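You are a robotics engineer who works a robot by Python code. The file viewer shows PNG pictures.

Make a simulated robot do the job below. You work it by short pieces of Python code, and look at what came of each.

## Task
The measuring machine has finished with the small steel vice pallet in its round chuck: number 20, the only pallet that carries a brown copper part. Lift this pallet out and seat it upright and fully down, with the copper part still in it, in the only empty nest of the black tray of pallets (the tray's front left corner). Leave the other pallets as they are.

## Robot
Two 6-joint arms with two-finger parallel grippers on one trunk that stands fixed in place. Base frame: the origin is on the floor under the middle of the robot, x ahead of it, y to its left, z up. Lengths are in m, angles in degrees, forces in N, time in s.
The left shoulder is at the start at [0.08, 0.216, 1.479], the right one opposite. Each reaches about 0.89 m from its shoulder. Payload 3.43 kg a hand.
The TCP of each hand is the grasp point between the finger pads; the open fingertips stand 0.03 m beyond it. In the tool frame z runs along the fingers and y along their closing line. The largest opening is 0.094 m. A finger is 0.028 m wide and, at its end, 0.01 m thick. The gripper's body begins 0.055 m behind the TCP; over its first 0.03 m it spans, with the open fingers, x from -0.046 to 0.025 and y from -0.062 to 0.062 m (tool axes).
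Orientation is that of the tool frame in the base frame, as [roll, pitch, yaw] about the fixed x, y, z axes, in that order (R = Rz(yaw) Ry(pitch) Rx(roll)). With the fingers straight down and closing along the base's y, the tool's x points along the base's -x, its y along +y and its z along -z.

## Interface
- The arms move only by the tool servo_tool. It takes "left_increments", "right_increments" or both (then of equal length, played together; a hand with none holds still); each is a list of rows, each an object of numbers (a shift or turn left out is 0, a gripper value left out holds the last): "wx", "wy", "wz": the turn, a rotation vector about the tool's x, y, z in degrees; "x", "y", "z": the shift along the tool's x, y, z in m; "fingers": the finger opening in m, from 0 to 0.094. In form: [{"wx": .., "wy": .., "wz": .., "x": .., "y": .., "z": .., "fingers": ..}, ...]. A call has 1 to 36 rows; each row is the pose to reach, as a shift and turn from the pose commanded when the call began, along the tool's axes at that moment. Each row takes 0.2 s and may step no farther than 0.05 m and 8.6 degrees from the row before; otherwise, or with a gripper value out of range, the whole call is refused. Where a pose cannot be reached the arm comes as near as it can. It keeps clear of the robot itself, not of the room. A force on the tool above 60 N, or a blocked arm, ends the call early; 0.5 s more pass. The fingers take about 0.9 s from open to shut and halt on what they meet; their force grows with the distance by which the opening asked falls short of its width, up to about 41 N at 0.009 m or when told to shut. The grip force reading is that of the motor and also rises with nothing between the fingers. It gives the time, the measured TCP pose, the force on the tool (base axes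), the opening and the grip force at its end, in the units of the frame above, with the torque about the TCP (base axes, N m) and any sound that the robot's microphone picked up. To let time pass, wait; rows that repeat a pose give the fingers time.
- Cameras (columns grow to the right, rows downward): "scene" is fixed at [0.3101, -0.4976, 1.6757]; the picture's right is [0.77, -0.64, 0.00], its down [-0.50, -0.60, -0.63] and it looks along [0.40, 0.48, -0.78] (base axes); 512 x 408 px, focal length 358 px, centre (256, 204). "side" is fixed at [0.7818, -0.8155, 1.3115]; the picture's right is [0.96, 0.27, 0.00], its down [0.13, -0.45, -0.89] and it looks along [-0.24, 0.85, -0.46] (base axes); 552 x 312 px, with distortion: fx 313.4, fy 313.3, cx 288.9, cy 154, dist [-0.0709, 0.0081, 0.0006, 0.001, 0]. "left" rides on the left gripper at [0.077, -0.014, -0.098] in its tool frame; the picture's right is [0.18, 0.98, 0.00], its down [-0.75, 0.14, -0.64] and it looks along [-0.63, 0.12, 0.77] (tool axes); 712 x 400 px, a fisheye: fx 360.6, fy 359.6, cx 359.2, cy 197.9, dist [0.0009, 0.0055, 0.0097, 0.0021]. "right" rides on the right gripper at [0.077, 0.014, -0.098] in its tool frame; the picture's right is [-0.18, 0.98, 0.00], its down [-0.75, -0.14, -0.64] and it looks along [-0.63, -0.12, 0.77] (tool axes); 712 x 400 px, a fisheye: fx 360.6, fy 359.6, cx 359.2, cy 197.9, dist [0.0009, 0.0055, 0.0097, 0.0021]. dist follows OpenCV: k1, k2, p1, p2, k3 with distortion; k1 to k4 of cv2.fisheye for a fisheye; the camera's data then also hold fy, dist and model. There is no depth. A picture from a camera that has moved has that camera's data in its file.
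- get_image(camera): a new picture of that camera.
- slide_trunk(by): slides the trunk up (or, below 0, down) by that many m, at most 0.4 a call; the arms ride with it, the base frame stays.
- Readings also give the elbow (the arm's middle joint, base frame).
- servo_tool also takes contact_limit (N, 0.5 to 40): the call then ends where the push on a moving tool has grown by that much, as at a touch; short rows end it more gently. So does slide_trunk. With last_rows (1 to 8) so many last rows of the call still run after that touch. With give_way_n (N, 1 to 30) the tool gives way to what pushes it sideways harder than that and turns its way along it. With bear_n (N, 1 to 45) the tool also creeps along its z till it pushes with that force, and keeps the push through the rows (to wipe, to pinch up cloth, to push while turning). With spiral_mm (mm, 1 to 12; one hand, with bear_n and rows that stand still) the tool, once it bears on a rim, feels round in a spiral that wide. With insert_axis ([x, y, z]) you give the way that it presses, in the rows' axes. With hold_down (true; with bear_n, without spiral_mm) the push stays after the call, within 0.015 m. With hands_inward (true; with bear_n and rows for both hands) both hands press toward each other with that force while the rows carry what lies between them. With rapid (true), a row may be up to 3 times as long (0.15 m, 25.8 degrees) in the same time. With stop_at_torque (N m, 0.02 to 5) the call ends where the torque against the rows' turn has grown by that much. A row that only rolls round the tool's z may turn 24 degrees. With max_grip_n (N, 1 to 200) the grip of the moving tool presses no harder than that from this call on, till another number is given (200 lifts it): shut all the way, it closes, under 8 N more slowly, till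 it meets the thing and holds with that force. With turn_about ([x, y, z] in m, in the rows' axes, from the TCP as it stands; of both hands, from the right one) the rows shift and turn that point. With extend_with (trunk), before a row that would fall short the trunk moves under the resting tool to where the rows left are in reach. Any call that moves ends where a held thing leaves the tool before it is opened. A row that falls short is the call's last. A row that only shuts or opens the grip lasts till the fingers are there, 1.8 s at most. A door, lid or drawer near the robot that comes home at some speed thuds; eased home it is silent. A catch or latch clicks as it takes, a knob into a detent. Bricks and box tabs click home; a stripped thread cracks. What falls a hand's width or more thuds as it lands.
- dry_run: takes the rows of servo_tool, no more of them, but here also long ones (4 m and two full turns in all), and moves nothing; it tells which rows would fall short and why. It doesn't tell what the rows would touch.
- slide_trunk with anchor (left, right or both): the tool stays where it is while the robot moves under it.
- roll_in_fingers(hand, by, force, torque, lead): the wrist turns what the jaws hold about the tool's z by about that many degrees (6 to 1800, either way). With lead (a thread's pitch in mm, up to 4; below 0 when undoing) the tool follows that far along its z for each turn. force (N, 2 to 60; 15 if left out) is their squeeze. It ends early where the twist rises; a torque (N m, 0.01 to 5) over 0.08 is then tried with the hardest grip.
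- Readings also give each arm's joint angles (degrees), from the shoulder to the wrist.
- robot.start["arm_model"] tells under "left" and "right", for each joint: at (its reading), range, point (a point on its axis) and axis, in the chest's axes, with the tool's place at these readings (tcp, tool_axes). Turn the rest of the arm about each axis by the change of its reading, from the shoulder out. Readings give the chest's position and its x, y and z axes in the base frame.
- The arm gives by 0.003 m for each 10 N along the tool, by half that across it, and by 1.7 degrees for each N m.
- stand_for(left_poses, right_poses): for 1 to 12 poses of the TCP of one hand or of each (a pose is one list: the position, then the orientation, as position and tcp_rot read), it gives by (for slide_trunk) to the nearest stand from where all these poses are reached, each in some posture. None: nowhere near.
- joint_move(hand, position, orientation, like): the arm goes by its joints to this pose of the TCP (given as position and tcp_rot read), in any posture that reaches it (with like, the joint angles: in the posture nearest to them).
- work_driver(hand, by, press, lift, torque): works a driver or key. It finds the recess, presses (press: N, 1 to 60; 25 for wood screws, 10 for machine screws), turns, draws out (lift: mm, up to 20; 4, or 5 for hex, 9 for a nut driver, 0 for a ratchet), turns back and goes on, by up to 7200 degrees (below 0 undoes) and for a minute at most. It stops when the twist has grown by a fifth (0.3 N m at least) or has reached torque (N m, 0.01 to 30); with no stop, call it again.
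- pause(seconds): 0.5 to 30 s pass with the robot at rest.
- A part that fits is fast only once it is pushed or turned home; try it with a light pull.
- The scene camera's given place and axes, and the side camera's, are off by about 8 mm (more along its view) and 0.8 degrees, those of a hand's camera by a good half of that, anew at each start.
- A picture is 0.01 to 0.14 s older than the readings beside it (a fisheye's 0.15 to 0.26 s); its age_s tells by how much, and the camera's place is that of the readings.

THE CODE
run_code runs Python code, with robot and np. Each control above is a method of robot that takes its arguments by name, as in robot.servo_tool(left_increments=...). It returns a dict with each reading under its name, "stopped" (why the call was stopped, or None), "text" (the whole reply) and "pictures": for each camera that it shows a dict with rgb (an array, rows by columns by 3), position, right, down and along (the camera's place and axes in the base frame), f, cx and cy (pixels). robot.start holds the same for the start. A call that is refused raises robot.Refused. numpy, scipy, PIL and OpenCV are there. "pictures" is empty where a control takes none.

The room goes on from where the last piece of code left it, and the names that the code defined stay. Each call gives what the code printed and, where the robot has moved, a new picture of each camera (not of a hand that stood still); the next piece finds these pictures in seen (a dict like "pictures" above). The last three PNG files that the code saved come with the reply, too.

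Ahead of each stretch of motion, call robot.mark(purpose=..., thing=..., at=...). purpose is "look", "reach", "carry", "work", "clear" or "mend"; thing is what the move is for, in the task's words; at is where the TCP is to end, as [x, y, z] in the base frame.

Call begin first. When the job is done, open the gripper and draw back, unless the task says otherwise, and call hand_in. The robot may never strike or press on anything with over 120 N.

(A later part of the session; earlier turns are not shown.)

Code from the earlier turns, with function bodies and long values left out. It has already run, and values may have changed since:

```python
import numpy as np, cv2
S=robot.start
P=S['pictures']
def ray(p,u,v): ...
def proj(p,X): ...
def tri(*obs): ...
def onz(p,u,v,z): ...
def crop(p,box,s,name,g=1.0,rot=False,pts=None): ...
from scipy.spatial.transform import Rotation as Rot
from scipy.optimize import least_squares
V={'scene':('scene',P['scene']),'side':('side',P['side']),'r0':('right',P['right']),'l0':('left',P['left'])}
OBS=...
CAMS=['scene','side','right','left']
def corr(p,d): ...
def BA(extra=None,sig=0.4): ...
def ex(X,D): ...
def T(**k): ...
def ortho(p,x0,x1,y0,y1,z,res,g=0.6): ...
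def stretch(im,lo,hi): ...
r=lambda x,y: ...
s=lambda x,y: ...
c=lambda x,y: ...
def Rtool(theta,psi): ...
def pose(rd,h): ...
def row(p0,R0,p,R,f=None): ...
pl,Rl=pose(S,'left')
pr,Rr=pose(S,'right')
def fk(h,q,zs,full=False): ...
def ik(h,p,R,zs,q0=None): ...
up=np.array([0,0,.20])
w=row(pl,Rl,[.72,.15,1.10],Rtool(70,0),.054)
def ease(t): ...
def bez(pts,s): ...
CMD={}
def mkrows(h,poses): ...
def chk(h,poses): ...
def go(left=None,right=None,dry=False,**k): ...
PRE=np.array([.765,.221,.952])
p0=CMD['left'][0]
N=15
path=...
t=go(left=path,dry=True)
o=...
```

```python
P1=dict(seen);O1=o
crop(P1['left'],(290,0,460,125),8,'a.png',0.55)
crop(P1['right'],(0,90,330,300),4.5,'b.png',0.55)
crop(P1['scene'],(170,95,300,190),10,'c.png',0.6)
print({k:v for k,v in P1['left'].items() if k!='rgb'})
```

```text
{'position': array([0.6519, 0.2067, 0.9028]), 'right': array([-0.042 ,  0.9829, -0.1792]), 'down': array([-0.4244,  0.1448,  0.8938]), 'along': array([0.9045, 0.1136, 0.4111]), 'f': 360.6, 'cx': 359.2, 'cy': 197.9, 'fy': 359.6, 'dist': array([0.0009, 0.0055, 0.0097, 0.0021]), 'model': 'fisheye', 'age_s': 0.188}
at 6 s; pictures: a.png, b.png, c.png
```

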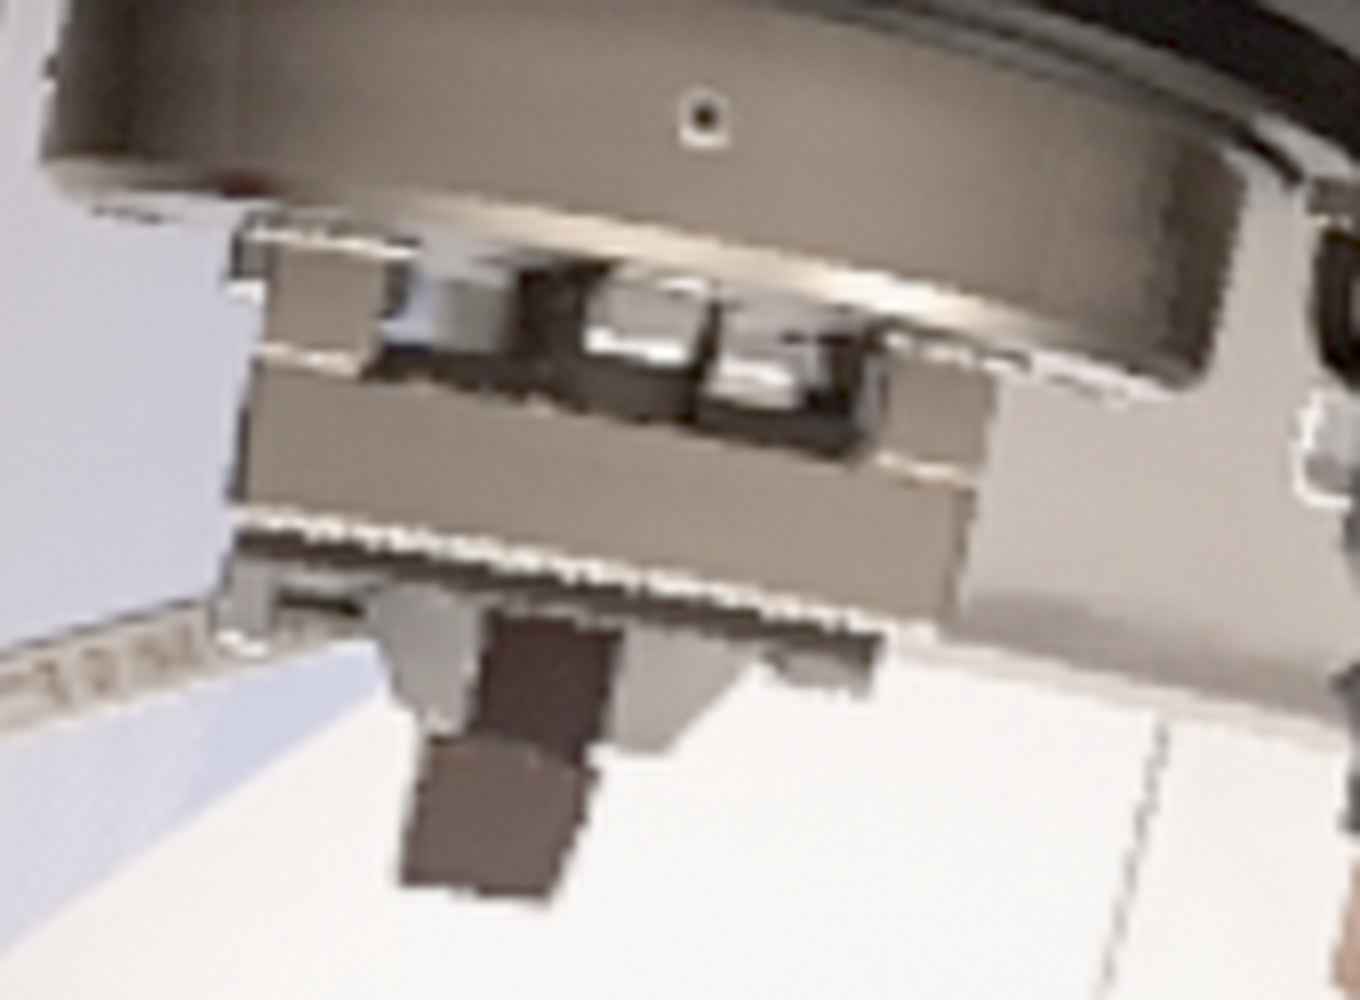

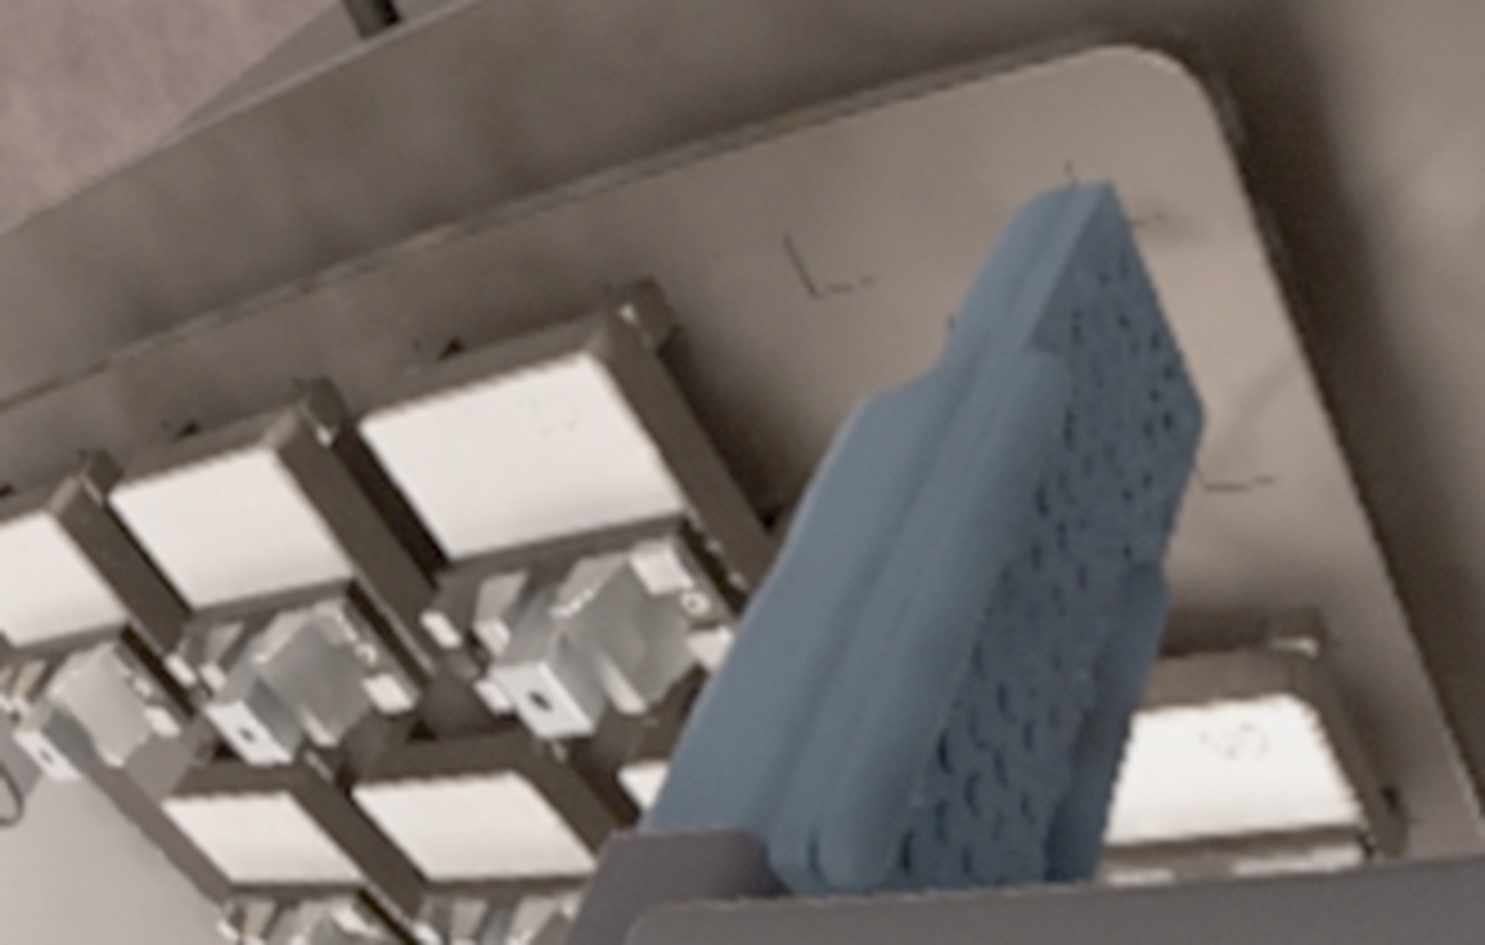

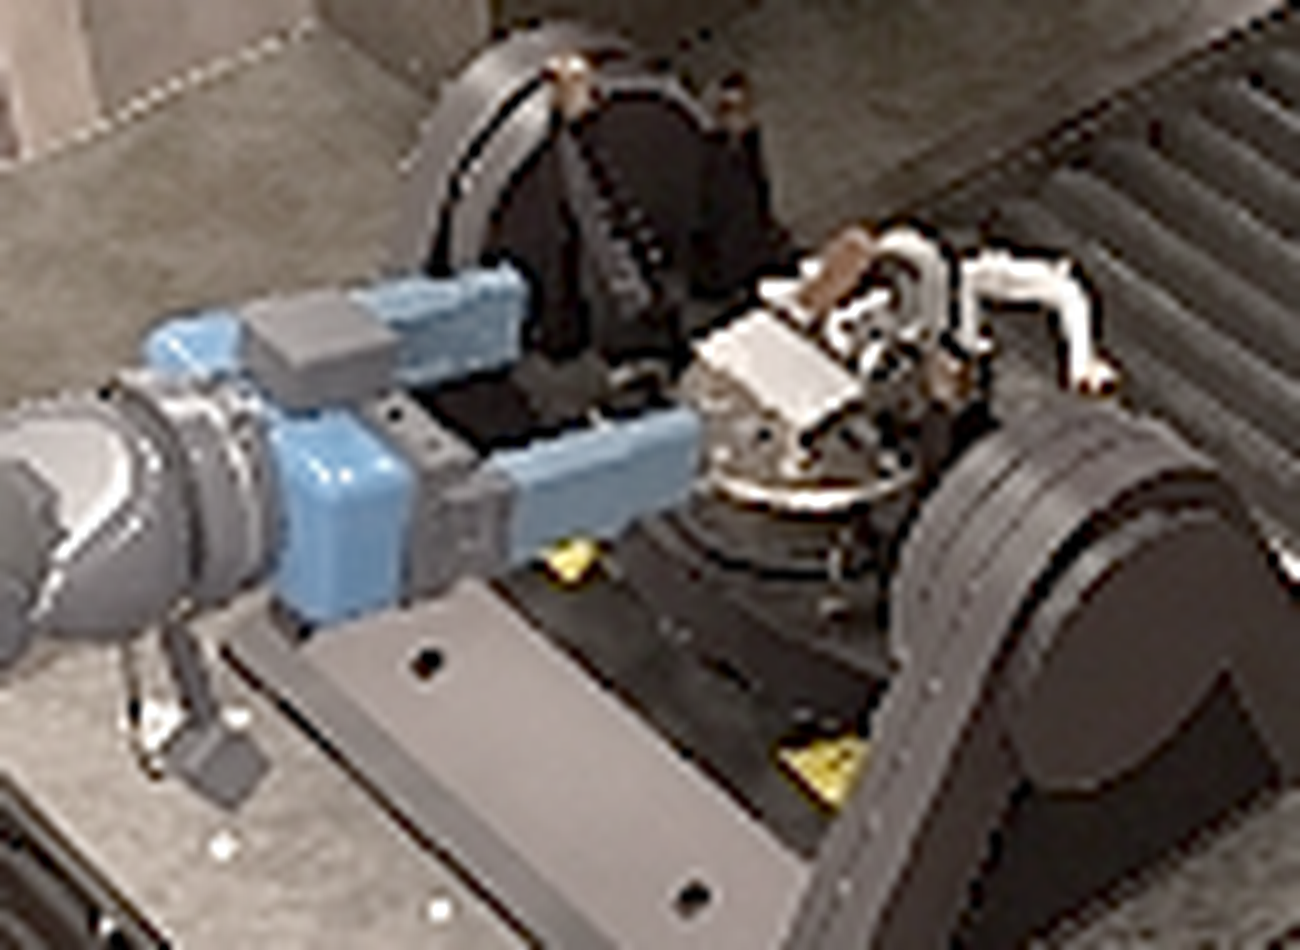

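```python
V['l1']=('left',P1['left']);V['r1']=('right',P1['right'])
def cen(p,u,v,r):
    g=np.asarray(p['rgb']).astype(float).mean(2)
    for _ in range(3):
        y,x=np.mgrid[:g.shape[0],:g.shape[1]];d=np.hypot(x+.5-u,y+.5-v)
        bg=np.median(g[(d>r)&(d<r+2)]);w=np.abs(g-bg)*(d<=r);w=np.clip(w-.2*w.max(),0,.4*w.max())
        u,v=((x+.5)*w).sum()/w.sum(),((y+.5)*w).sum()/w.sum()
    return (round(float(u),2),round(float(v),2))
for n,(u,v,rr) in dict(ring=(345,133,12),s1=(452,167.5,6),s2=(453.5,212.5,5),s3=(600,153,5)).items():
    OBS[n]['r1']=cen(P1['right'],u,v,rr);print(n,OBS[n]['r1'])
r=lambda x,y:(x/4.5,90+y/4.5)
OBS['A_fl']['r1']=r(587,351);OBS['A_fr']['r1']=r(356,418);OBS['A_bl']['r1']=r(685,513);OBS['A_br']['r1']=r(450,562);OBS['B_fl']['r1']=r(1303,694)
l=lambda x,y:(290+x/8,y/8);c=lambda x,y:(228+x/18,105+y/18); s=lambda x,y:(378+x/18,92+y/18)
OBS['P_fl']=dict(scene=c(205,440),side=s(265,540),l1=l(945,637))
OBS['P_fr']=dict(scene=c(400,588),l1=l(233,522))
OBS['postFL']=dict(scene=(227,103.3),side=s(375,165),l1=(492,181))
OBS['postFR']=dict(scene=(265,133),side=s(408,490),l0=(60.3,303),l1=(214.7,135))
D,X=BA(ex);C={v:corr(p,D[c]) for v,(c,p) in V.items()}
for c_ in D: print(c_,D[c_][:3],np.degrees(D[c_][3:]))
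for n in X:
    if n[:2] in('A_','B_','ho','tr','P_','po','ri'): print(n,X[n])
def onx(p,u,x):
    o,d=ray(p,u[0]-.5,u[1]-.5);return o+d*(x-o[0])/d[0]
xf=(X['P_fl'][0]+X['P_fr'][0])/2
for n,q in dict(botR=(250,365),botL=(975,480),footR=(268,245),footR2=(385,260),footL=(997,372),footL2=(880,355)).items(): print(n,onx(C['l1'],l(*q),xf))
for n,q in dict(viseR=(215,645),viseL=(880,645),viseLtop=(868,695),chuckL=(1190,385),chuckR=(50,180)).items(): print(n,onx(C['l1'],l(*q),xf+.028))
print('cu',onx(C['l1'],l(475,893),xf+.052))
```

```text
ring (344.78, 133.36)
s1 (452.2, 167.62)
s2 (453.55, 212.54)
s3 (599.62, 152.9)
scene {}
side {}
r0 {'A_br': (-0.6, 0.1)}
l0 {}
l1 {}
r1 {}
scene [-0.0026 -0.0006  0.02  ] [-0.2164 -0.49    1.0316]
side [-0.0012  0.0008  0.0073] [ 0.0551  0.1901 -0.22  ]
right [-0.001   0.0051  0.0076] [-0.1338 -0.1089  0.0492]
left [ 0.0005 -0.0014 -0.0037] [ 0.2623 -0.1215  0.4035]
hole [ 0.632  -0.372   0.7894]
tring [ 0.6713 -0.3725  0.7898]
ring [ 0.6398 -0.3007  0.7568]
ring2 [ 0.8689 -0.3011  0.7567]
ring3 [ 0.9403 -0.301   0.7567]
A_fl [ 0.605  -0.4245  0.8082]
A_fr [ 0.6057 -0.4773  0.8082]
A_bl [ 0.633  -0.4236  0.8095]
A_br [ 0.6342 -0.4772  0.809 ]
B_fl [ 0.6845 -0.3453  0.8073]
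B_fr [ 0.6847 -0.3981  0.8082]
B_bl [ 0.7138 -0.3453  0.8072]
B_br [ 0.7126 -0.3984  0.8089]
P_fl [0.8499 0.2452 0.9142]
P_fr [0.8524 0.1952 0.9147]
postFL [0.8627 0.3196 0.9693]
postFR [0.8624 0.1347 0.9663]
botR [0.8512 0.1948 0.9036]
botL [0.8512 0.2453 0.9028]
footR [0.8512 0.1947 0.8951]
footR2 [0.8512 0.2027 0.895 ]
footL [0.8512 0.2453 0.8949]
footL2 [0.8512 0.237  0.8955]
viseR [0.8792 0.1939 0.9267]
viseL [0.8792 0.2458 0.9179]
viseLtop [0.8792 0.2456 0.9221]
chuckL [0.8792 0.2662 0.8918]
chuckR [0.8792 0.1755 0.8915]
cu [0.9032 0.2186 0.9481]
at 6 s; pictures: none, as the robot has not moved
```

```python
def tips(rd,h):
    p,R=pose(rd,h);w=rd[h+'_opening']/2
    return np.array([p+R.apply([x,y,.03]) for y in(-w,w) for x in(.014,-.014)])
crop(P['right'],(190,70,580,260),3.5,'a.png',0.6,pts=proj(C['r0'],tips(S,'right')))
crop(P['left'],(170,90,560,280),3.5,'b.png',0.6,pts=proj(C['l0'],tips(S,'left')))
crop(P1['left'],(170,90,560,280),3.5,'c.png',0.5,pts=proj(C['l1'],tips(O1,'left')))
for v,rd,h in(('r0',S,'right'),('r1',O1,'right'),('l0',S,'left'),('l1',O1,'left')):
    print(v,proj(C[v],tips(rd,h)).round(1).tolist(),proj(V[v][1],tips(rd,h)).round(1).tolist())
    p,R=pose(rd,h);print(R.inv().apply(V[v][1]['position']-p),R.inv().apply(V[v][1]['along']))
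```

```text
r0 [[237.8, 123.0], [260.5, 177.1], [474.3, 81.8], [475.7, 143.5]] [[240.3, 139.1], [262.1, 189.8], [466.3, 100.6], [467.8, 158.4]]
[ 0.0774  0.016  -0.0974] [-0.6301 -0.119   0.7674]
r1 [[238.2, 118.9], [260.7, 173.3], [473.9, 77.9], [475.4, 139.8]] [[240.7, 135.1], [262.3, 186.0], [466.0, 96.8], [467.6, 154.8]]
[ 0.0761  0.0158 -0.0988] [-0.629  -0.119   0.7683]
l0 [[246.9, 105.7], [246.5, 162.2], [469.5, 140.3], [449.1, 190.5]] [[245.2, 97.6], [244.5, 155.8], [472.6, 134.9], [451.3, 186.3]]
[ 0.0763 -0.0134 -0.0976] [-0.6302  0.1197  0.7672]
l1 [[271.4, 110.1], [268.9, 166.1], [457.1, 139.4], [437.8, 189.9]] [[270.4, 102.2], [267.4, 159.9], [460.1, 133.8], [439.8, 185.6]]
[ 0.0774 -0.0153 -0.098 ] [-0.6313  0.1169  0.7667]
at 6 s; pictures: a.png, b.png, c.png
```

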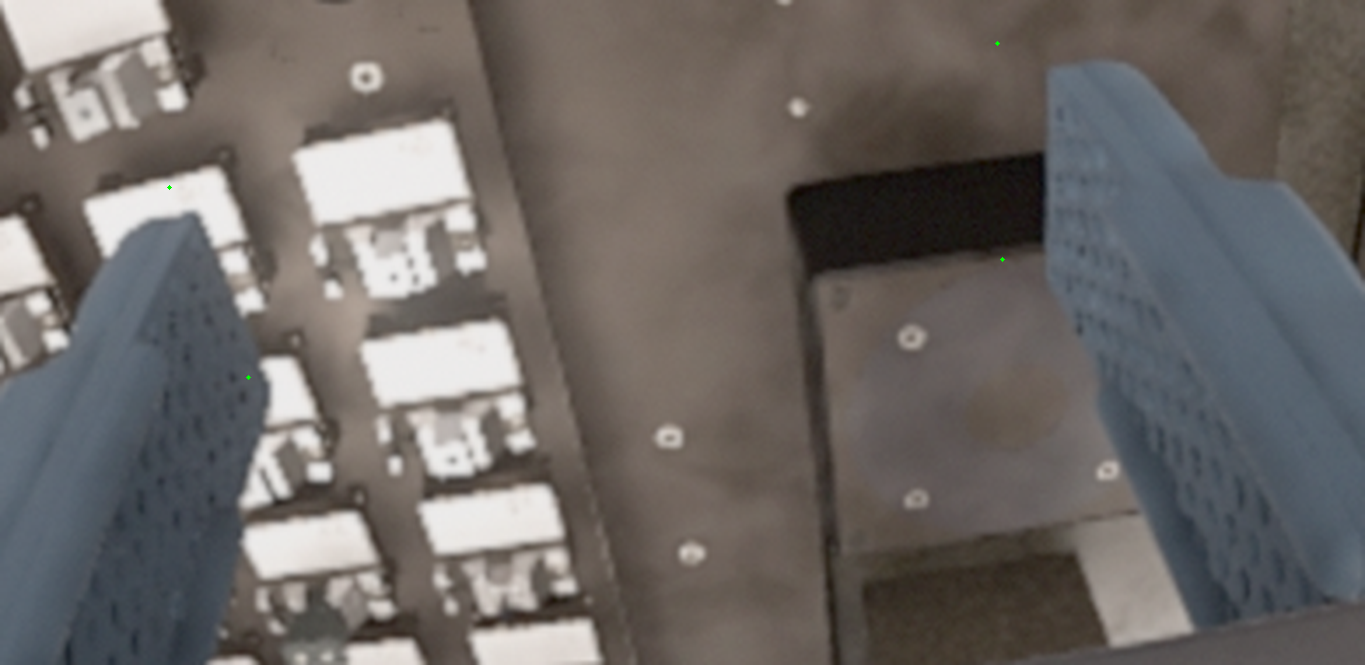

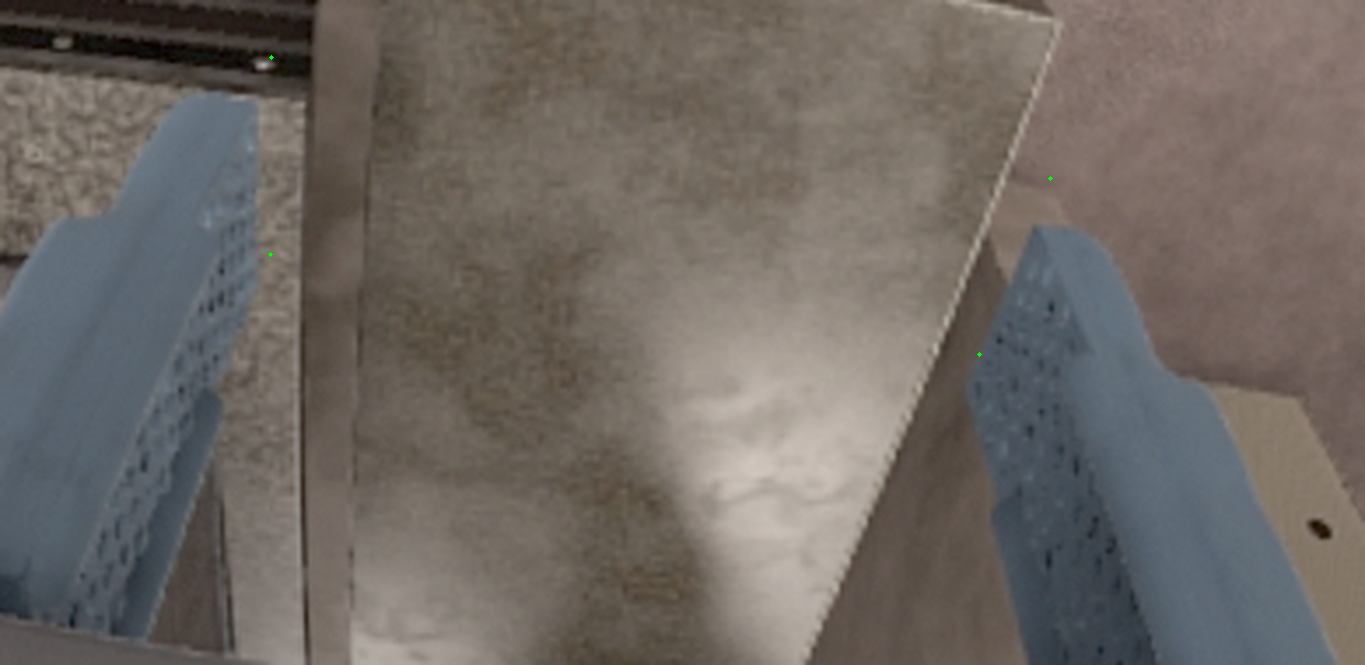

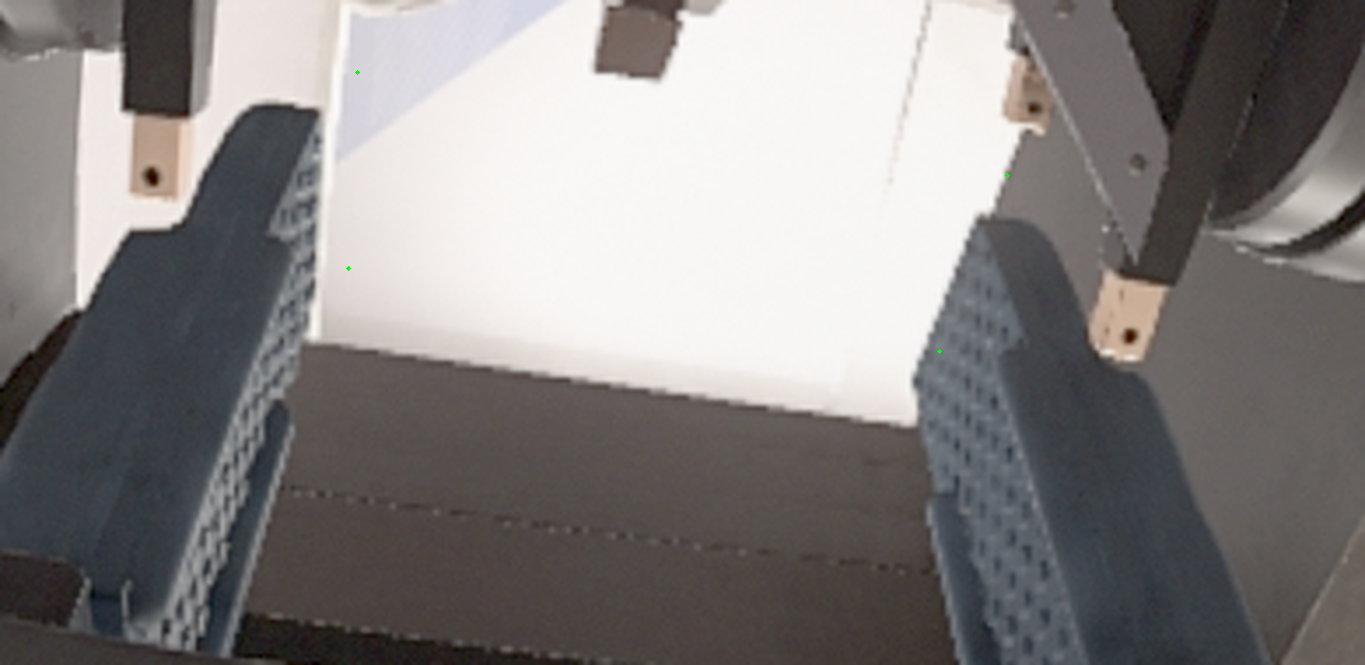

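```python
RD={'r0':S,'l0':S,'r1':O1,'l1':O1}
TIP={'r0':[(245.7,130.9),(266.9,182),(489.4,89.4),(489.1,149.1)],
     'l0':[(243.4,118),(243.1,174.3),(466.3,154.6),(446.3,202)],
     'l1':[(261.4,121.4),(259.7,178.6),(450.3,151.4),(430.9,198.6)]}
def camR(p): return Rot.from_matrix(np.stack([p['right'],p['down'],p['along']],1))
def setcam(p,pos,R):
    q=dict(p);B=R.as_matrix();q['position']=np.array(pos);q['right'],q['down'],q['along']=B[:,0],B[:,1],B[:,2];return q
def nominal():
    return {h:(np.array([.077,.014*sg,-.098]),Rot.concatenate([pose(RD[v],h)[1].inv()*camR(V[v][1]) for v in RD if V[v][0]==h]).mean()) for h,sg in(('left',-1),('right',1))}
NOM=nominal()
def toolpose(rd,pic,h):
    p,R=pose(rd,h);R2=camR(pic)*NOM[h][1].inv();Rm=Rot.concatenate([R,R2]).mean()
    return (p+pic['position']-Rm.apply(NOM[h][0]))/2,Rm
def handcam(h,pic,tp,d):
    return corr(setcam(pic,tp[0]+tp[1].apply(NOM[h][0]),tp[1]*NOM[h][1]),d)
def BA2(extra=None,sig=0.45):
    names=list(OBS);hv=list(RD)
    X0=[tri(*[(V[v][1],u[0]-.5,u[1]-.5) for v,u in OBS[n].items()])[0] for n in names]
    TP={v:toolpose(RD[v],V[v][1],V[v][0]) for v in hv};n0=24+3+6*len(hv)
    def un(x):
        D={c:x[6*i:6*i+6] for i,c in enumerate(CAMS)};F=x[24:27];E=dict(zip(hv,x[27:n0].reshape(-1,6)))
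        X=dict(zip(names,x[n0:].reshape(-1,3)))
        TT={v:(TP[v][0]+E[v][:3],Rot.from_rotvec(E[v][3:])*TP[v][1]) for v in hv}
        C={v:(handcam(c,p,TT[v],D[c]) if v in hv else corr(p,D[c])) for v,(c,p) in V.items()}
        return D,F,E,X,C,TT
    def res(x,verbose=False):
        D,F,E,X,C,TT=un(x);r=[]
        for v in V:
            ns=[n for n in names if v in OBS[n]]
            if not ns: continue
            e=proj(C[v],[X[n] for n in ns])+.5-np.array([OBS[n][v] for n in ns])
            if verbose: print(v,{n:tuple(np.round(k,1).tolist()) for n,k in zip(ns,e) if np.abs(k).max()>0.7})
            r+=list(e.ravel()/sig)
        for v,u in TIP.items():
            w=RD[v][V[v][0]+'_opening']/2
            e=proj(C[v],[TT[v][0]+TT[v][1].apply([a,y,.03+F[2]]) for y in(-w,w) for a in(.013+F[0]+F[1],-.013-F[0]+F[1])])+.5-np.array(u)
            if verbose: print('tips',v,e.round(1).tolist())
            r+=list(e.ravel()/.8)
        r+=[F[0]/.002,F[1]/.0003,F[2]/.0007]
        for v in hv: r+=list(E[v][:3]/.0005)+list(E[v][3:]/np.radians(.08))
        for c in CAMS:
            k=1 if c in('scene','side') else .55
            r+=list(D[c][:3]/(np.array([.005,.005,.01])*k))+list(D[c][3:]/np.radians(.5*k))
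        if extra: r+=list(extra(X,D))
        return np.array(r)
    s=least_squares(res,np.r_[np.zeros(n0),np.ravel(X0)],loss='soft_l1',f_scale=2,x_scale=0.01,max_nfev=25)
    res(s.x,True);D,F,E,X,C,TT=un(s.x)
    for c_ in D: print(c_,D[c_][:3],np.degrees(D[c_][3:]))
    print('F',F);return D,X,C,TT
D,X,C,TT=BA2(ex)
for n in X:
    if n[:2] in('A_','B_','ho','tr','P_','po'): print(n,X[n])
xf=(X['P_fl'][0]+X['P_fr'][0])/2
for n,q in dict(botR=(250,365),botL=(975,480),footR=(268,245),footL=(997,372)).items(): print(n,onx(C['l1'],l(*q),xf))
for n,q in dict(viseR=(215,645),viseL=(880,645),viseLtop=(868,695),chuckL=(1190,385),chuckR=(50,180)).items(): print(n,onx(C['l1'],l(*q),xf+.028))
print(TT['l1'][0],(TT['l1'][1]*CMD['left'][1].inv()).as_rotvec(degrees=True))
```

```text
scene {'postFR': (-0.3, -0.8)}
side {}
r0 {}
l0 {}
l1 {}
r1 {}
tips r0 [[-0.2, -1.4], [0.6, 0.9], [-0.3, -0.2], [-0.4, 0.4]]
tips l0 [[-0.3, 1.6], [0.0, -1.1], [0.2, -0.2], [0.2, 0.0]]
tips l1 [[0.3, 0.4], [0.3, -3.0], [-0.5, -0.1], [0.1, 1.2]]
scene [-0.0038  0.0015  0.0159] [-0.2912 -0.4261  0.9083]
side [-0.0019  0.005   0.0028] [-0.0039  0.1423 -0.3123]
right [-0.0036  0.0018  0.0104] [-0.1901  0.0184  0.0085]
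left [ 0.002  -0.0055 -0.0034] [0.3899 0.2001 0.1876]
F [ 0.0005 -0.     -0.0009]
hole [ 0.6319 -0.3753  0.7836]
tring [ 0.6715 -0.3758  0.784 ]
A_fl [ 0.6048 -0.4282  0.8024]
A_fr [ 0.6056 -0.4814  0.8023]
A_bl [ 0.633  -0.4272  0.8038]
A_br [ 0.6343 -0.4812  0.8032]
B_fl [ 0.6846 -0.3484  0.8017]
B_fr [ 0.6849 -0.4015  0.8026]
B_bl [ 0.714  -0.3483  0.802 ]
B_br [ 0.7131 -0.4018  0.8032]
P_fl [0.8501 0.247  0.9095]
P_fr [0.853  0.1974 0.9103]
postFL [0.8634 0.3216 0.9639]
postFR [0.8629 0.1377 0.9616]
botR [0.8516 0.197  0.8992]
botL [0.8516 0.2471 0.8982]
footR [0.8516 0.1968 0.8908]
footL [0.8516 0.2471 0.8904]
viseR [0.8796 0.1963 0.9221]
viseL [0.8796 0.2478 0.9131]
viseLtop [0.8796 0.2477 0.9172]
chuckL [0.8796 0.268  0.887 ]
chuckR [0.8796 0.1778 0.8873]
[0.7665 0.2205 0.9518] [-0.1417 -0.0125 -0.3376]
at 6 s; pictures: none, as the robot has not moved
```

```python
G=np.array([.8445,.2222,.9162]);p0=CMD['left'][0];N=6
robot.mark(purpose='reach',thing='pallet 20 in the chuck',at=G.tolist())
path=[(p0+(G-p0)*ease(i/N),Rtool(75,0),.076-.008*i/N) for i in range(1,N+1)]
O2=go(left=path)
P2={k:robot.get_image(camera=k)['pictures'][k] for k in('left','scene','side')}
crop(P2['left'],(230,30,490,250),5,'a.png',0.55)
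crop(P2['scene'],(200,95,300,175),12,'b.png',0.6)
```

```text
time: 8.2
left_position: [0.8443, 0.2227, 0.916]
left_tcp_rot: [179.5, 74.8, 179.2]
left_wrist_force: [0.0, -0.3, -0.8]
left_torque: [0.01, 0.03, -0.01]
left_opening: 0.0679
left_grip_force: 0.0
left_joint angles: [0.7, 37.3, 0.0, 53.5, 3.2, -16.1, -3.4]
left_elbow: [0.3314, 0.2195, 1.0015]
right_position: [0.5939, -0.2822, 0.867]
right_tcp_rot: [-180.0, 0.1, -179.9]
right_wrist_force: [0.2, 0.7, -1.1]
right_torque: [0.0, -0.03, 0.02]
right_opening: 0.0939
right_grip_force: 0.1
right_joint angles: [7.4, 30.3, 0.0, 84.2, 0.0, -114.5, -7.4]
right_elbow: [0.2941, -0.2411, 0.9754]
left joints allow a turn about the tool's z of: [170.0, -170.0]
trunk travel left (down, up): [-0.6, 0.24]
chest position: [-0.0004, 0.0008, 1.2691]
chest axes: [[1.0, 0.0, -0.0002], [0.0, 1.0, 0.0], [0.0002, 0.0, 1.0]]
at 8 s; pictures: scene, left, side, a.png, b.png
```

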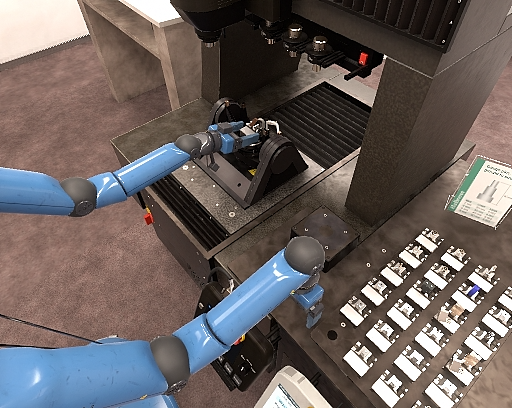

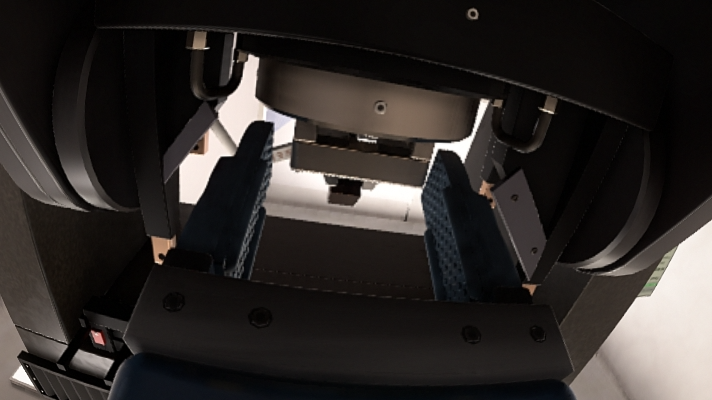

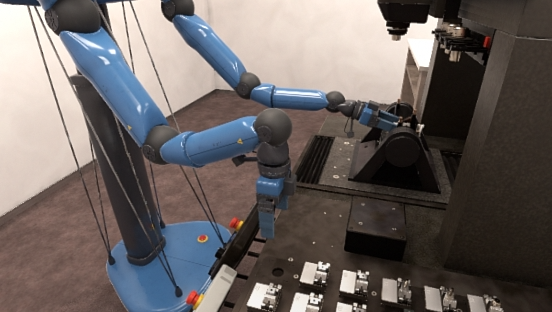

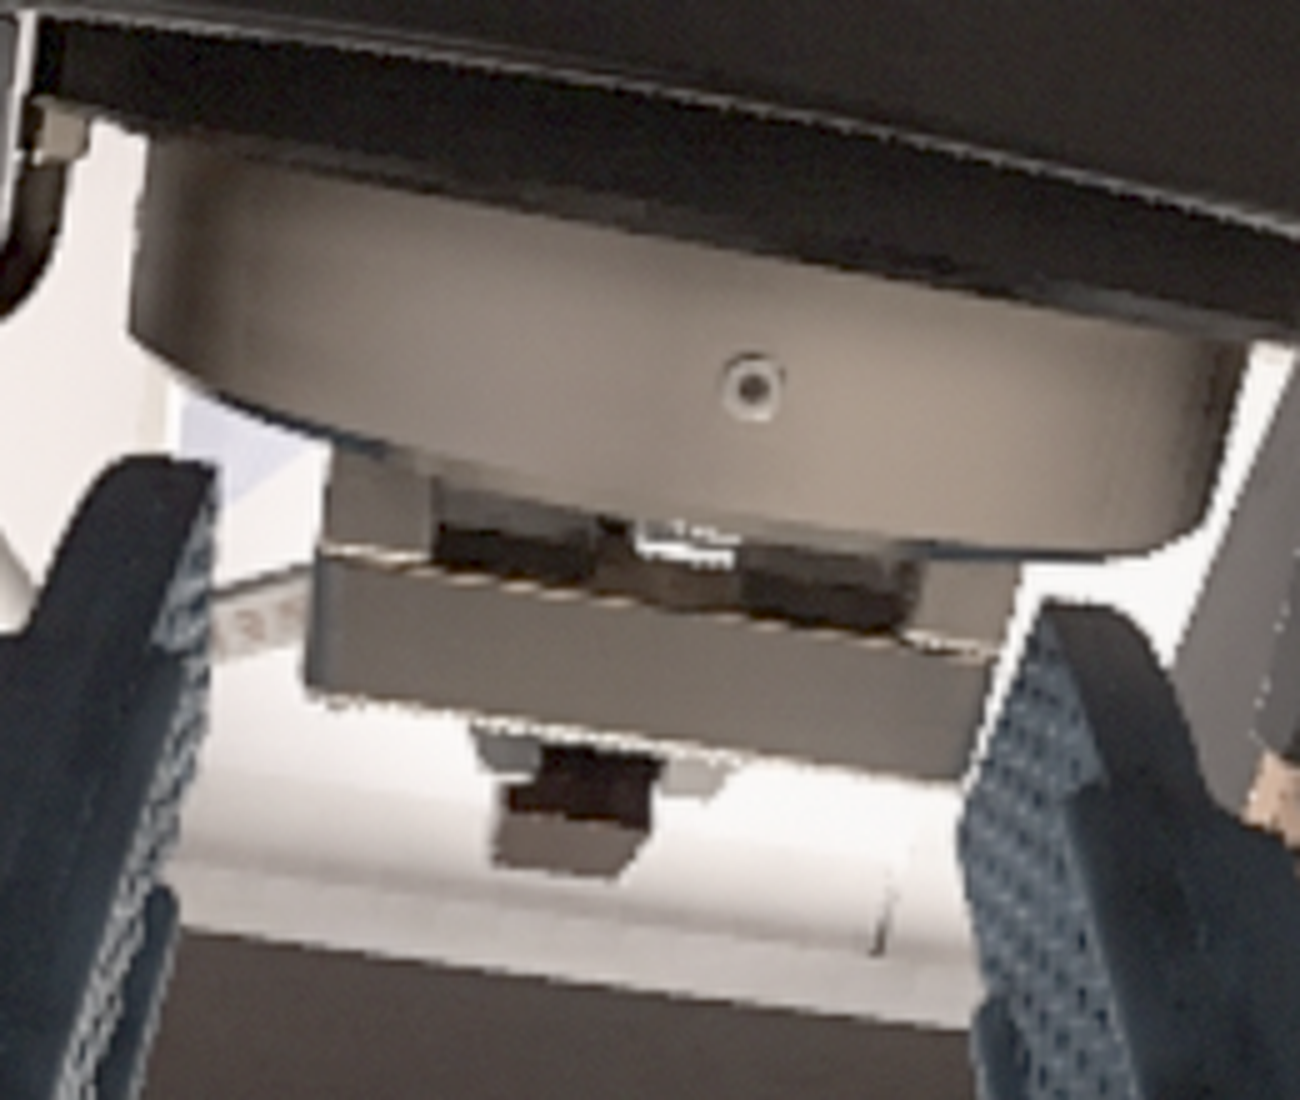

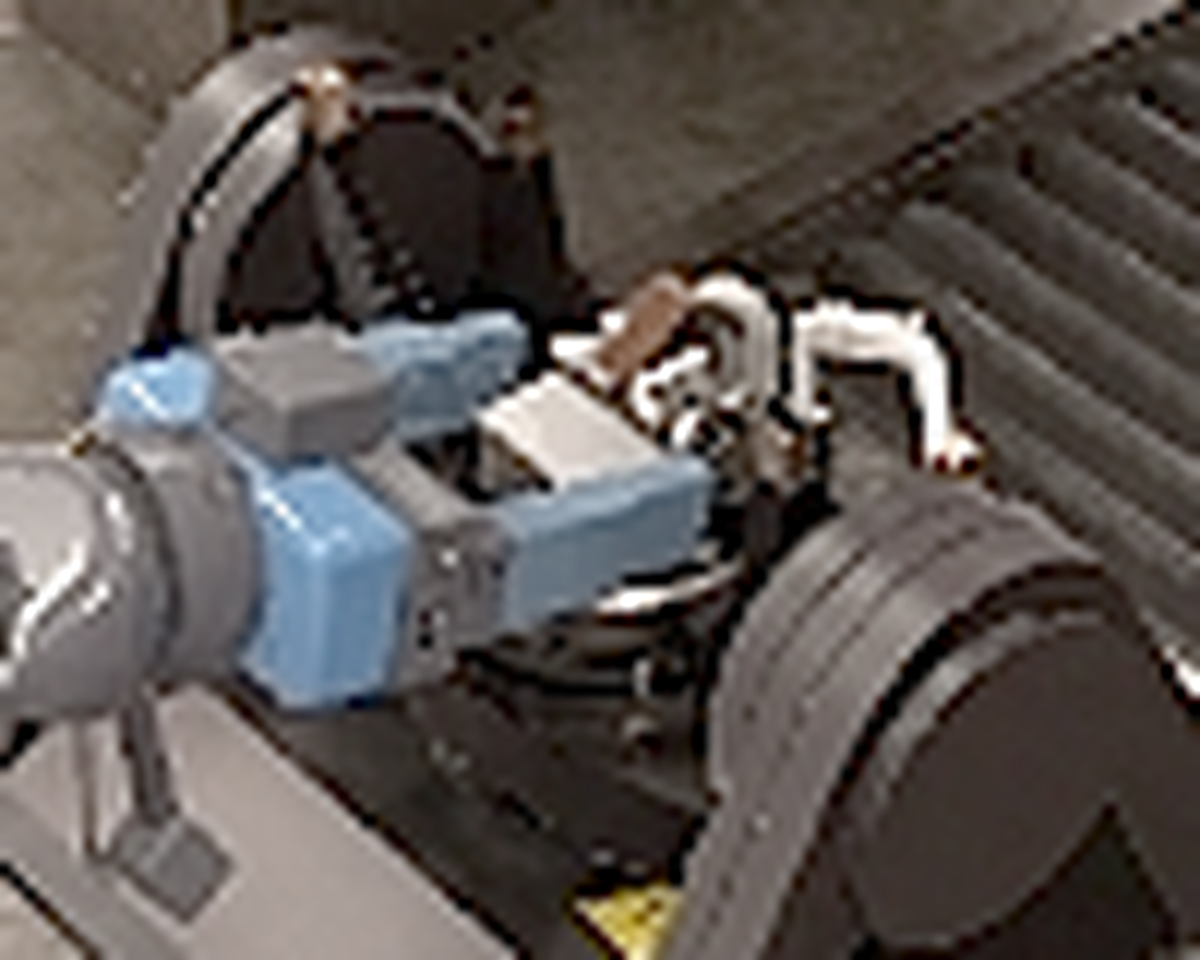

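```python
V['l2']=('left',P2['left']);RD['l2']=O2;NOM=nominal()
l2=lambda x,y:(230+x/5,30+y/5)
OBS['cscrew']=dict(l1=l(704,117),l2=l2(752,387))
OBS['Q_tr']=dict(l1=l(230,513),l2=l2(303,692));OBS['Q_tl']=dict(l1=l(958,632),l2=l2(968,783))
OBS['Q_br']=dict(l1=l(250,358),l2=l2(313,553));OBS['Q_bl']=dict(l1=l(978,477),l2=l2(1003,662))
OBS['P_fl'].pop('l1');OBS.pop('P_fr')
D,X,C,TT=BA2(ex)
for n in X:
    if n[:2] in('Q_','cs','P_','ho'): print(n,X[n])
print(TT['l2'][0],(TT['l2'][1]*CMD['left'][1].inv()).as_rotvec(degrees=True))
for xf in(.849,.852,.855): print(xf,[onx(C['l2'],OBS[n]['l2'],xf)[1:] for n in('Q_tr','Q_tl','Q_br','Q_bl')])
```

```text
scene {'B_bl': (0.8, 0.6)}
side {'postFR': (-0.7, 0.4)}
r0 {'A_br': (-0.9, 0.2)}
l0 {}
l1 {}
r1 {}
l2 {}
tips r0 [[-0.7, -1.5], [0.4, 0.8], [0.2, -0.3], [-0.0, 0.3]]
tips l0 [[-0.4, 1.4], [-0.1, -1.3], [0.2, -0.1], [0.2, -0.0]]
tips l1 [[0.3, 0.3], [0.3, -3.3], [-0.5, -0.1], [0.0, 1.1]]
scene [-0.0093  0.0004  0.01  ] [-0.2885 -0.0366  0.725 ]
side [ 0.0001  0.0063 -0.0064] [-0.0457  0.0682 -0.6634]
right [-0.0035  0.0009  0.0113] [-0.4776 -0.0025  0.0176]
left [ 0.0018 -0.006  -0.0029] [0.2116 0.2209 0.129 ]
F [ 0.0005 -0.0003 -0.0005]
hole [ 0.6352 -0.3772  0.7787]
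P_fl [0.852  0.247  0.9122]
cscrew [0.8376 0.2237 0.8783]
Q_tr [0.8588 0.1975 0.9102]
Q_tl [0.8588 0.25   0.9096]
Q_br [0.8582 0.1971 0.8989]
Q_bl [0.8542 0.2486 0.8979]
[0.8448 0.2218 0.9167] [ 0.0852  0.2123 -0.2701]
0.849 [array([0.1983, 0.9064]), array([0.2468, 0.9059]), array([0.1979, 0.8962]), array([0.247 , 0.8963])]
0.852 [array([0.198 , 0.9076]), array([0.2477, 0.9071]), array([0.1976, 0.8971]), array([0.248 , 0.8972])]
0.855 [array([0.1978, 0.9087]), array([0.2487, 0.9082]), array([0.1973, 0.898 ]), array([0.249 , 0.8981])]
at 8 s; pictures: none, as the robot has not moved
```

```python
p,R=TT['l2'];w=.034
ft=np.array([p+R.apply([x,y,.0295]) for y in(-w-.009,-w,w,w+.009) for x in(.0135,-.0135)])
print(((proj(C['scene'],ft)+.5-[200,95])*12).round(0))
for xf,yc,zt in((.852,.2228,.9074),(.857,.2236,.9092),(.862,.2242,.911)):
    print(xf,((proj(C['scene'],[[xf,yc+.0265,zt],[xf,yc-.0265,zt]])+.5-[200,95])*12).round(0).tolist())
print('seen',(np.array([c(205,440),c(400,588)])-[200,95])*12)
crop(P2['scene'],(200,95,300,175),12,'a.png',0.6,pts=proj(C['scene'],ft))
crop(P2['side'],(350,85,430,145),14,'b.png',0.6,pts=proj(C['side'],ft))
for z in(.798,.802):
    a=[onz(C['r1'],*(np.array(u)-.5),z) for u in(OBS['A_fl']['r1'],OBS['A_fr']['r1'],r(268,446),r(107,495))];print(np.diff(np.array(a)[:,1]))
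```

```text
[[687. 561.]
 [707. 474.]
 [665. 544.]
 [684. 457.]
 [506. 419.]
 [523. 332.]
 [486. 402.]
 [502. 316.]]
0.852 [[468.0, 425.0], [593.0, 524.0]]
0.857 [[480.0, 411.0], [605.0, 509.0]]
0.862 [[493.0, 397.0], [618.0, 494.0]]
seen [[472.6667 413.3333]
 [602.6667 512.    ]]
[-0.0536 -0.0255 -0.056 ]
[-0.0523 -0.0248 -0.0545]
at 8 s; pictures: a.png, b.png
```

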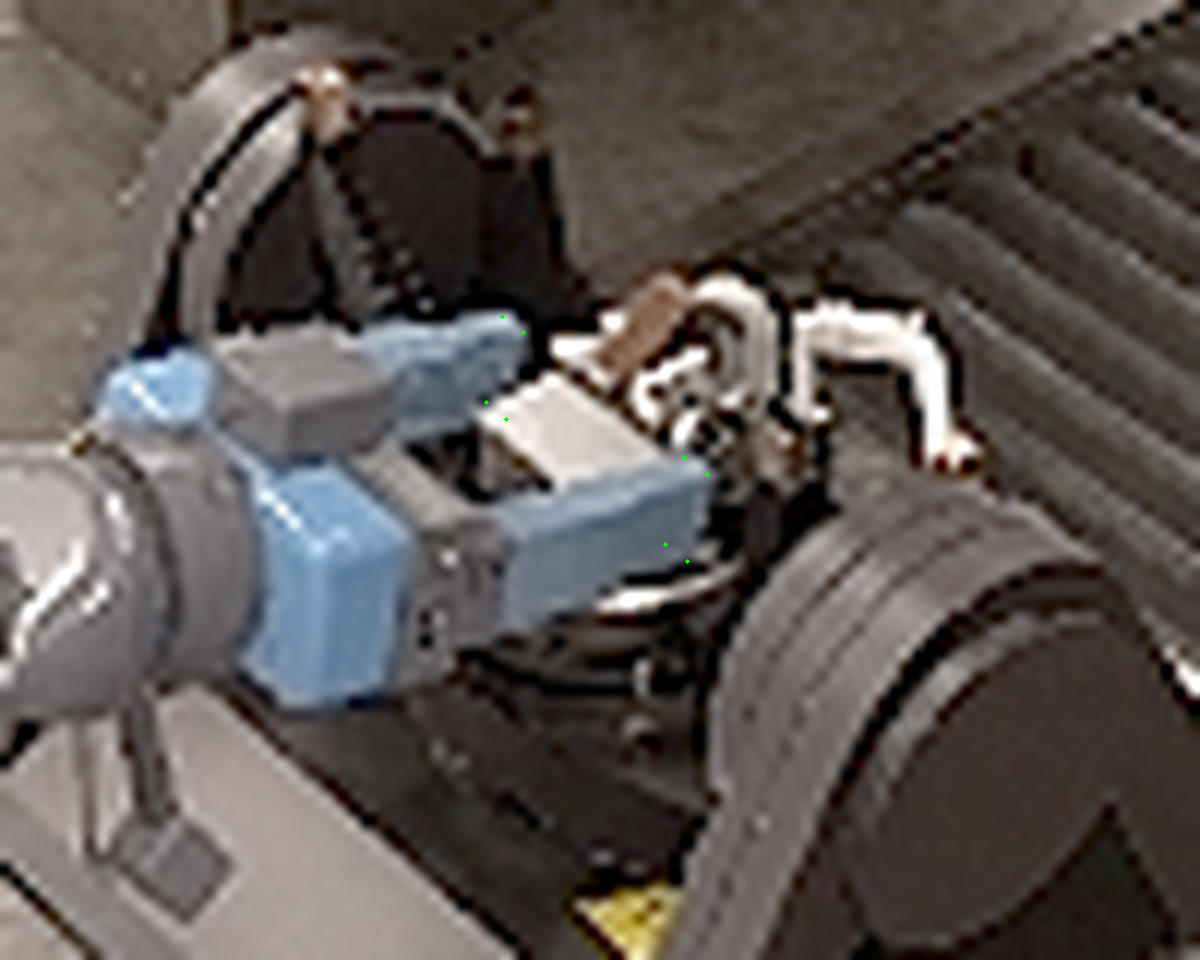

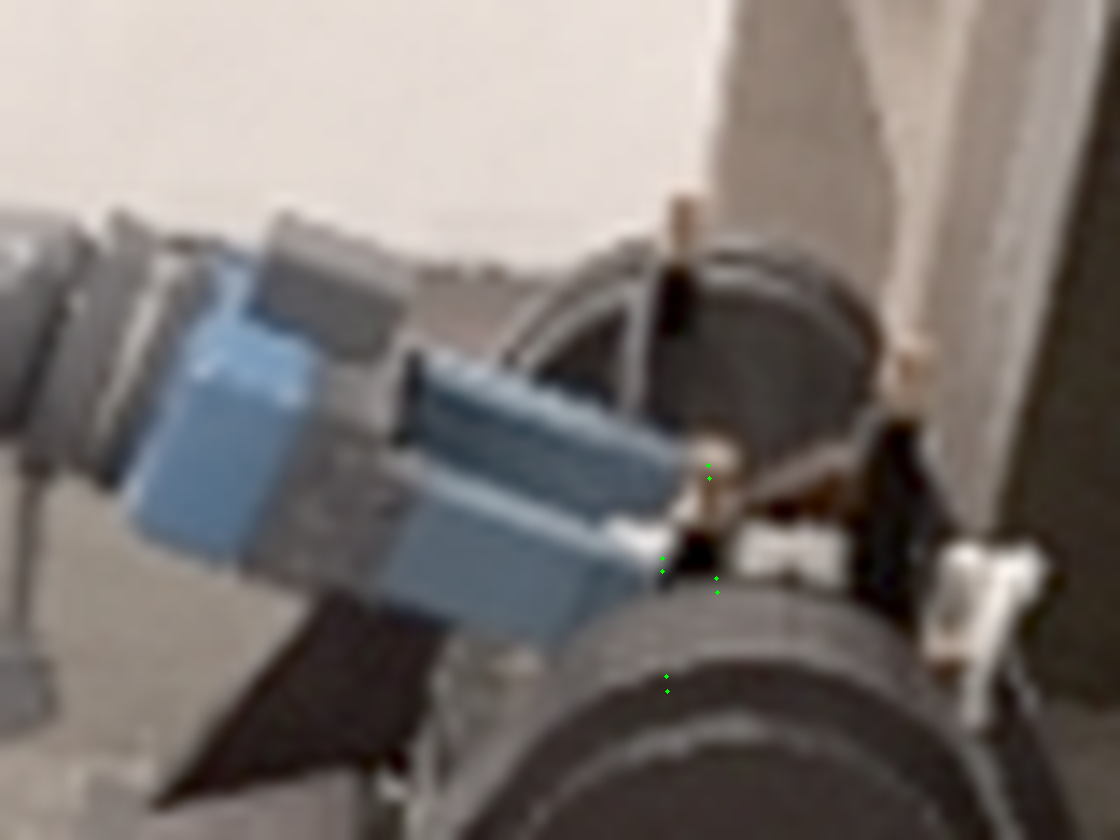

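```python
G=np.array([.849,.2234,.915])
robot.mark(purpose='reach',thing='pallet 20 in the chuck',at=G.tolist())
O3=go(left=[(G,Rtool(75,0),.062),(G,Rtool(75,0),0.0)])
P3={k:robot.get_image(camera=k)['pictures'][k] for k in('left','scene','side')}
crop(P3['left'],(230,30,490,250),5,'a.png',0.55)
```

```text
time: 10.0
left_position: [0.8495, 0.2239, 0.9142]
left_tcp_rot: [179.7, 74.6, 179.5]
left_wrist_force: [0.2, 0.3, -0.6]
left_torque: [0.04, 0.04, 0.03]
left_opening: 0.0536
left_grip_force: 40.7
left_joint angles: [0.8, 38.5, 0.0, 51.1, 3.8, -14.9, -4.0]
left_elbow: [0.3347, 0.2183, 1.0077]
right_position: [0.5943, -0.2821, 0.8667]
right_tcp_rot: [-180.0, 0.1, -179.9]
right_wrist_force: [-0.4, -0.6, -0.7]
right_torque: [0.01, 0.0, -0.04]
right_opening: 0.0939
right_grip_force: 0.0
right_joint angles: [7.4, 30.3, 0.0, 84.2, 0.0, -114.5, -7.4]
right_elbow: [0.2941, -0.2411, 0.9754]
left joints allow a turn about the tool's z of: [170.0, -170.0]
trunk travel left (down, up): [-0.6, 0.24]
chest position: [0.0002, 0.0009, 1.269]
chest axes: [[1.0, 0.0, -0.0006], [0.0, 1.0, -0.0001], [0.0006, 0.0001, 1.0]]
at 10 s; pictures: scene, left, side, a.png
```

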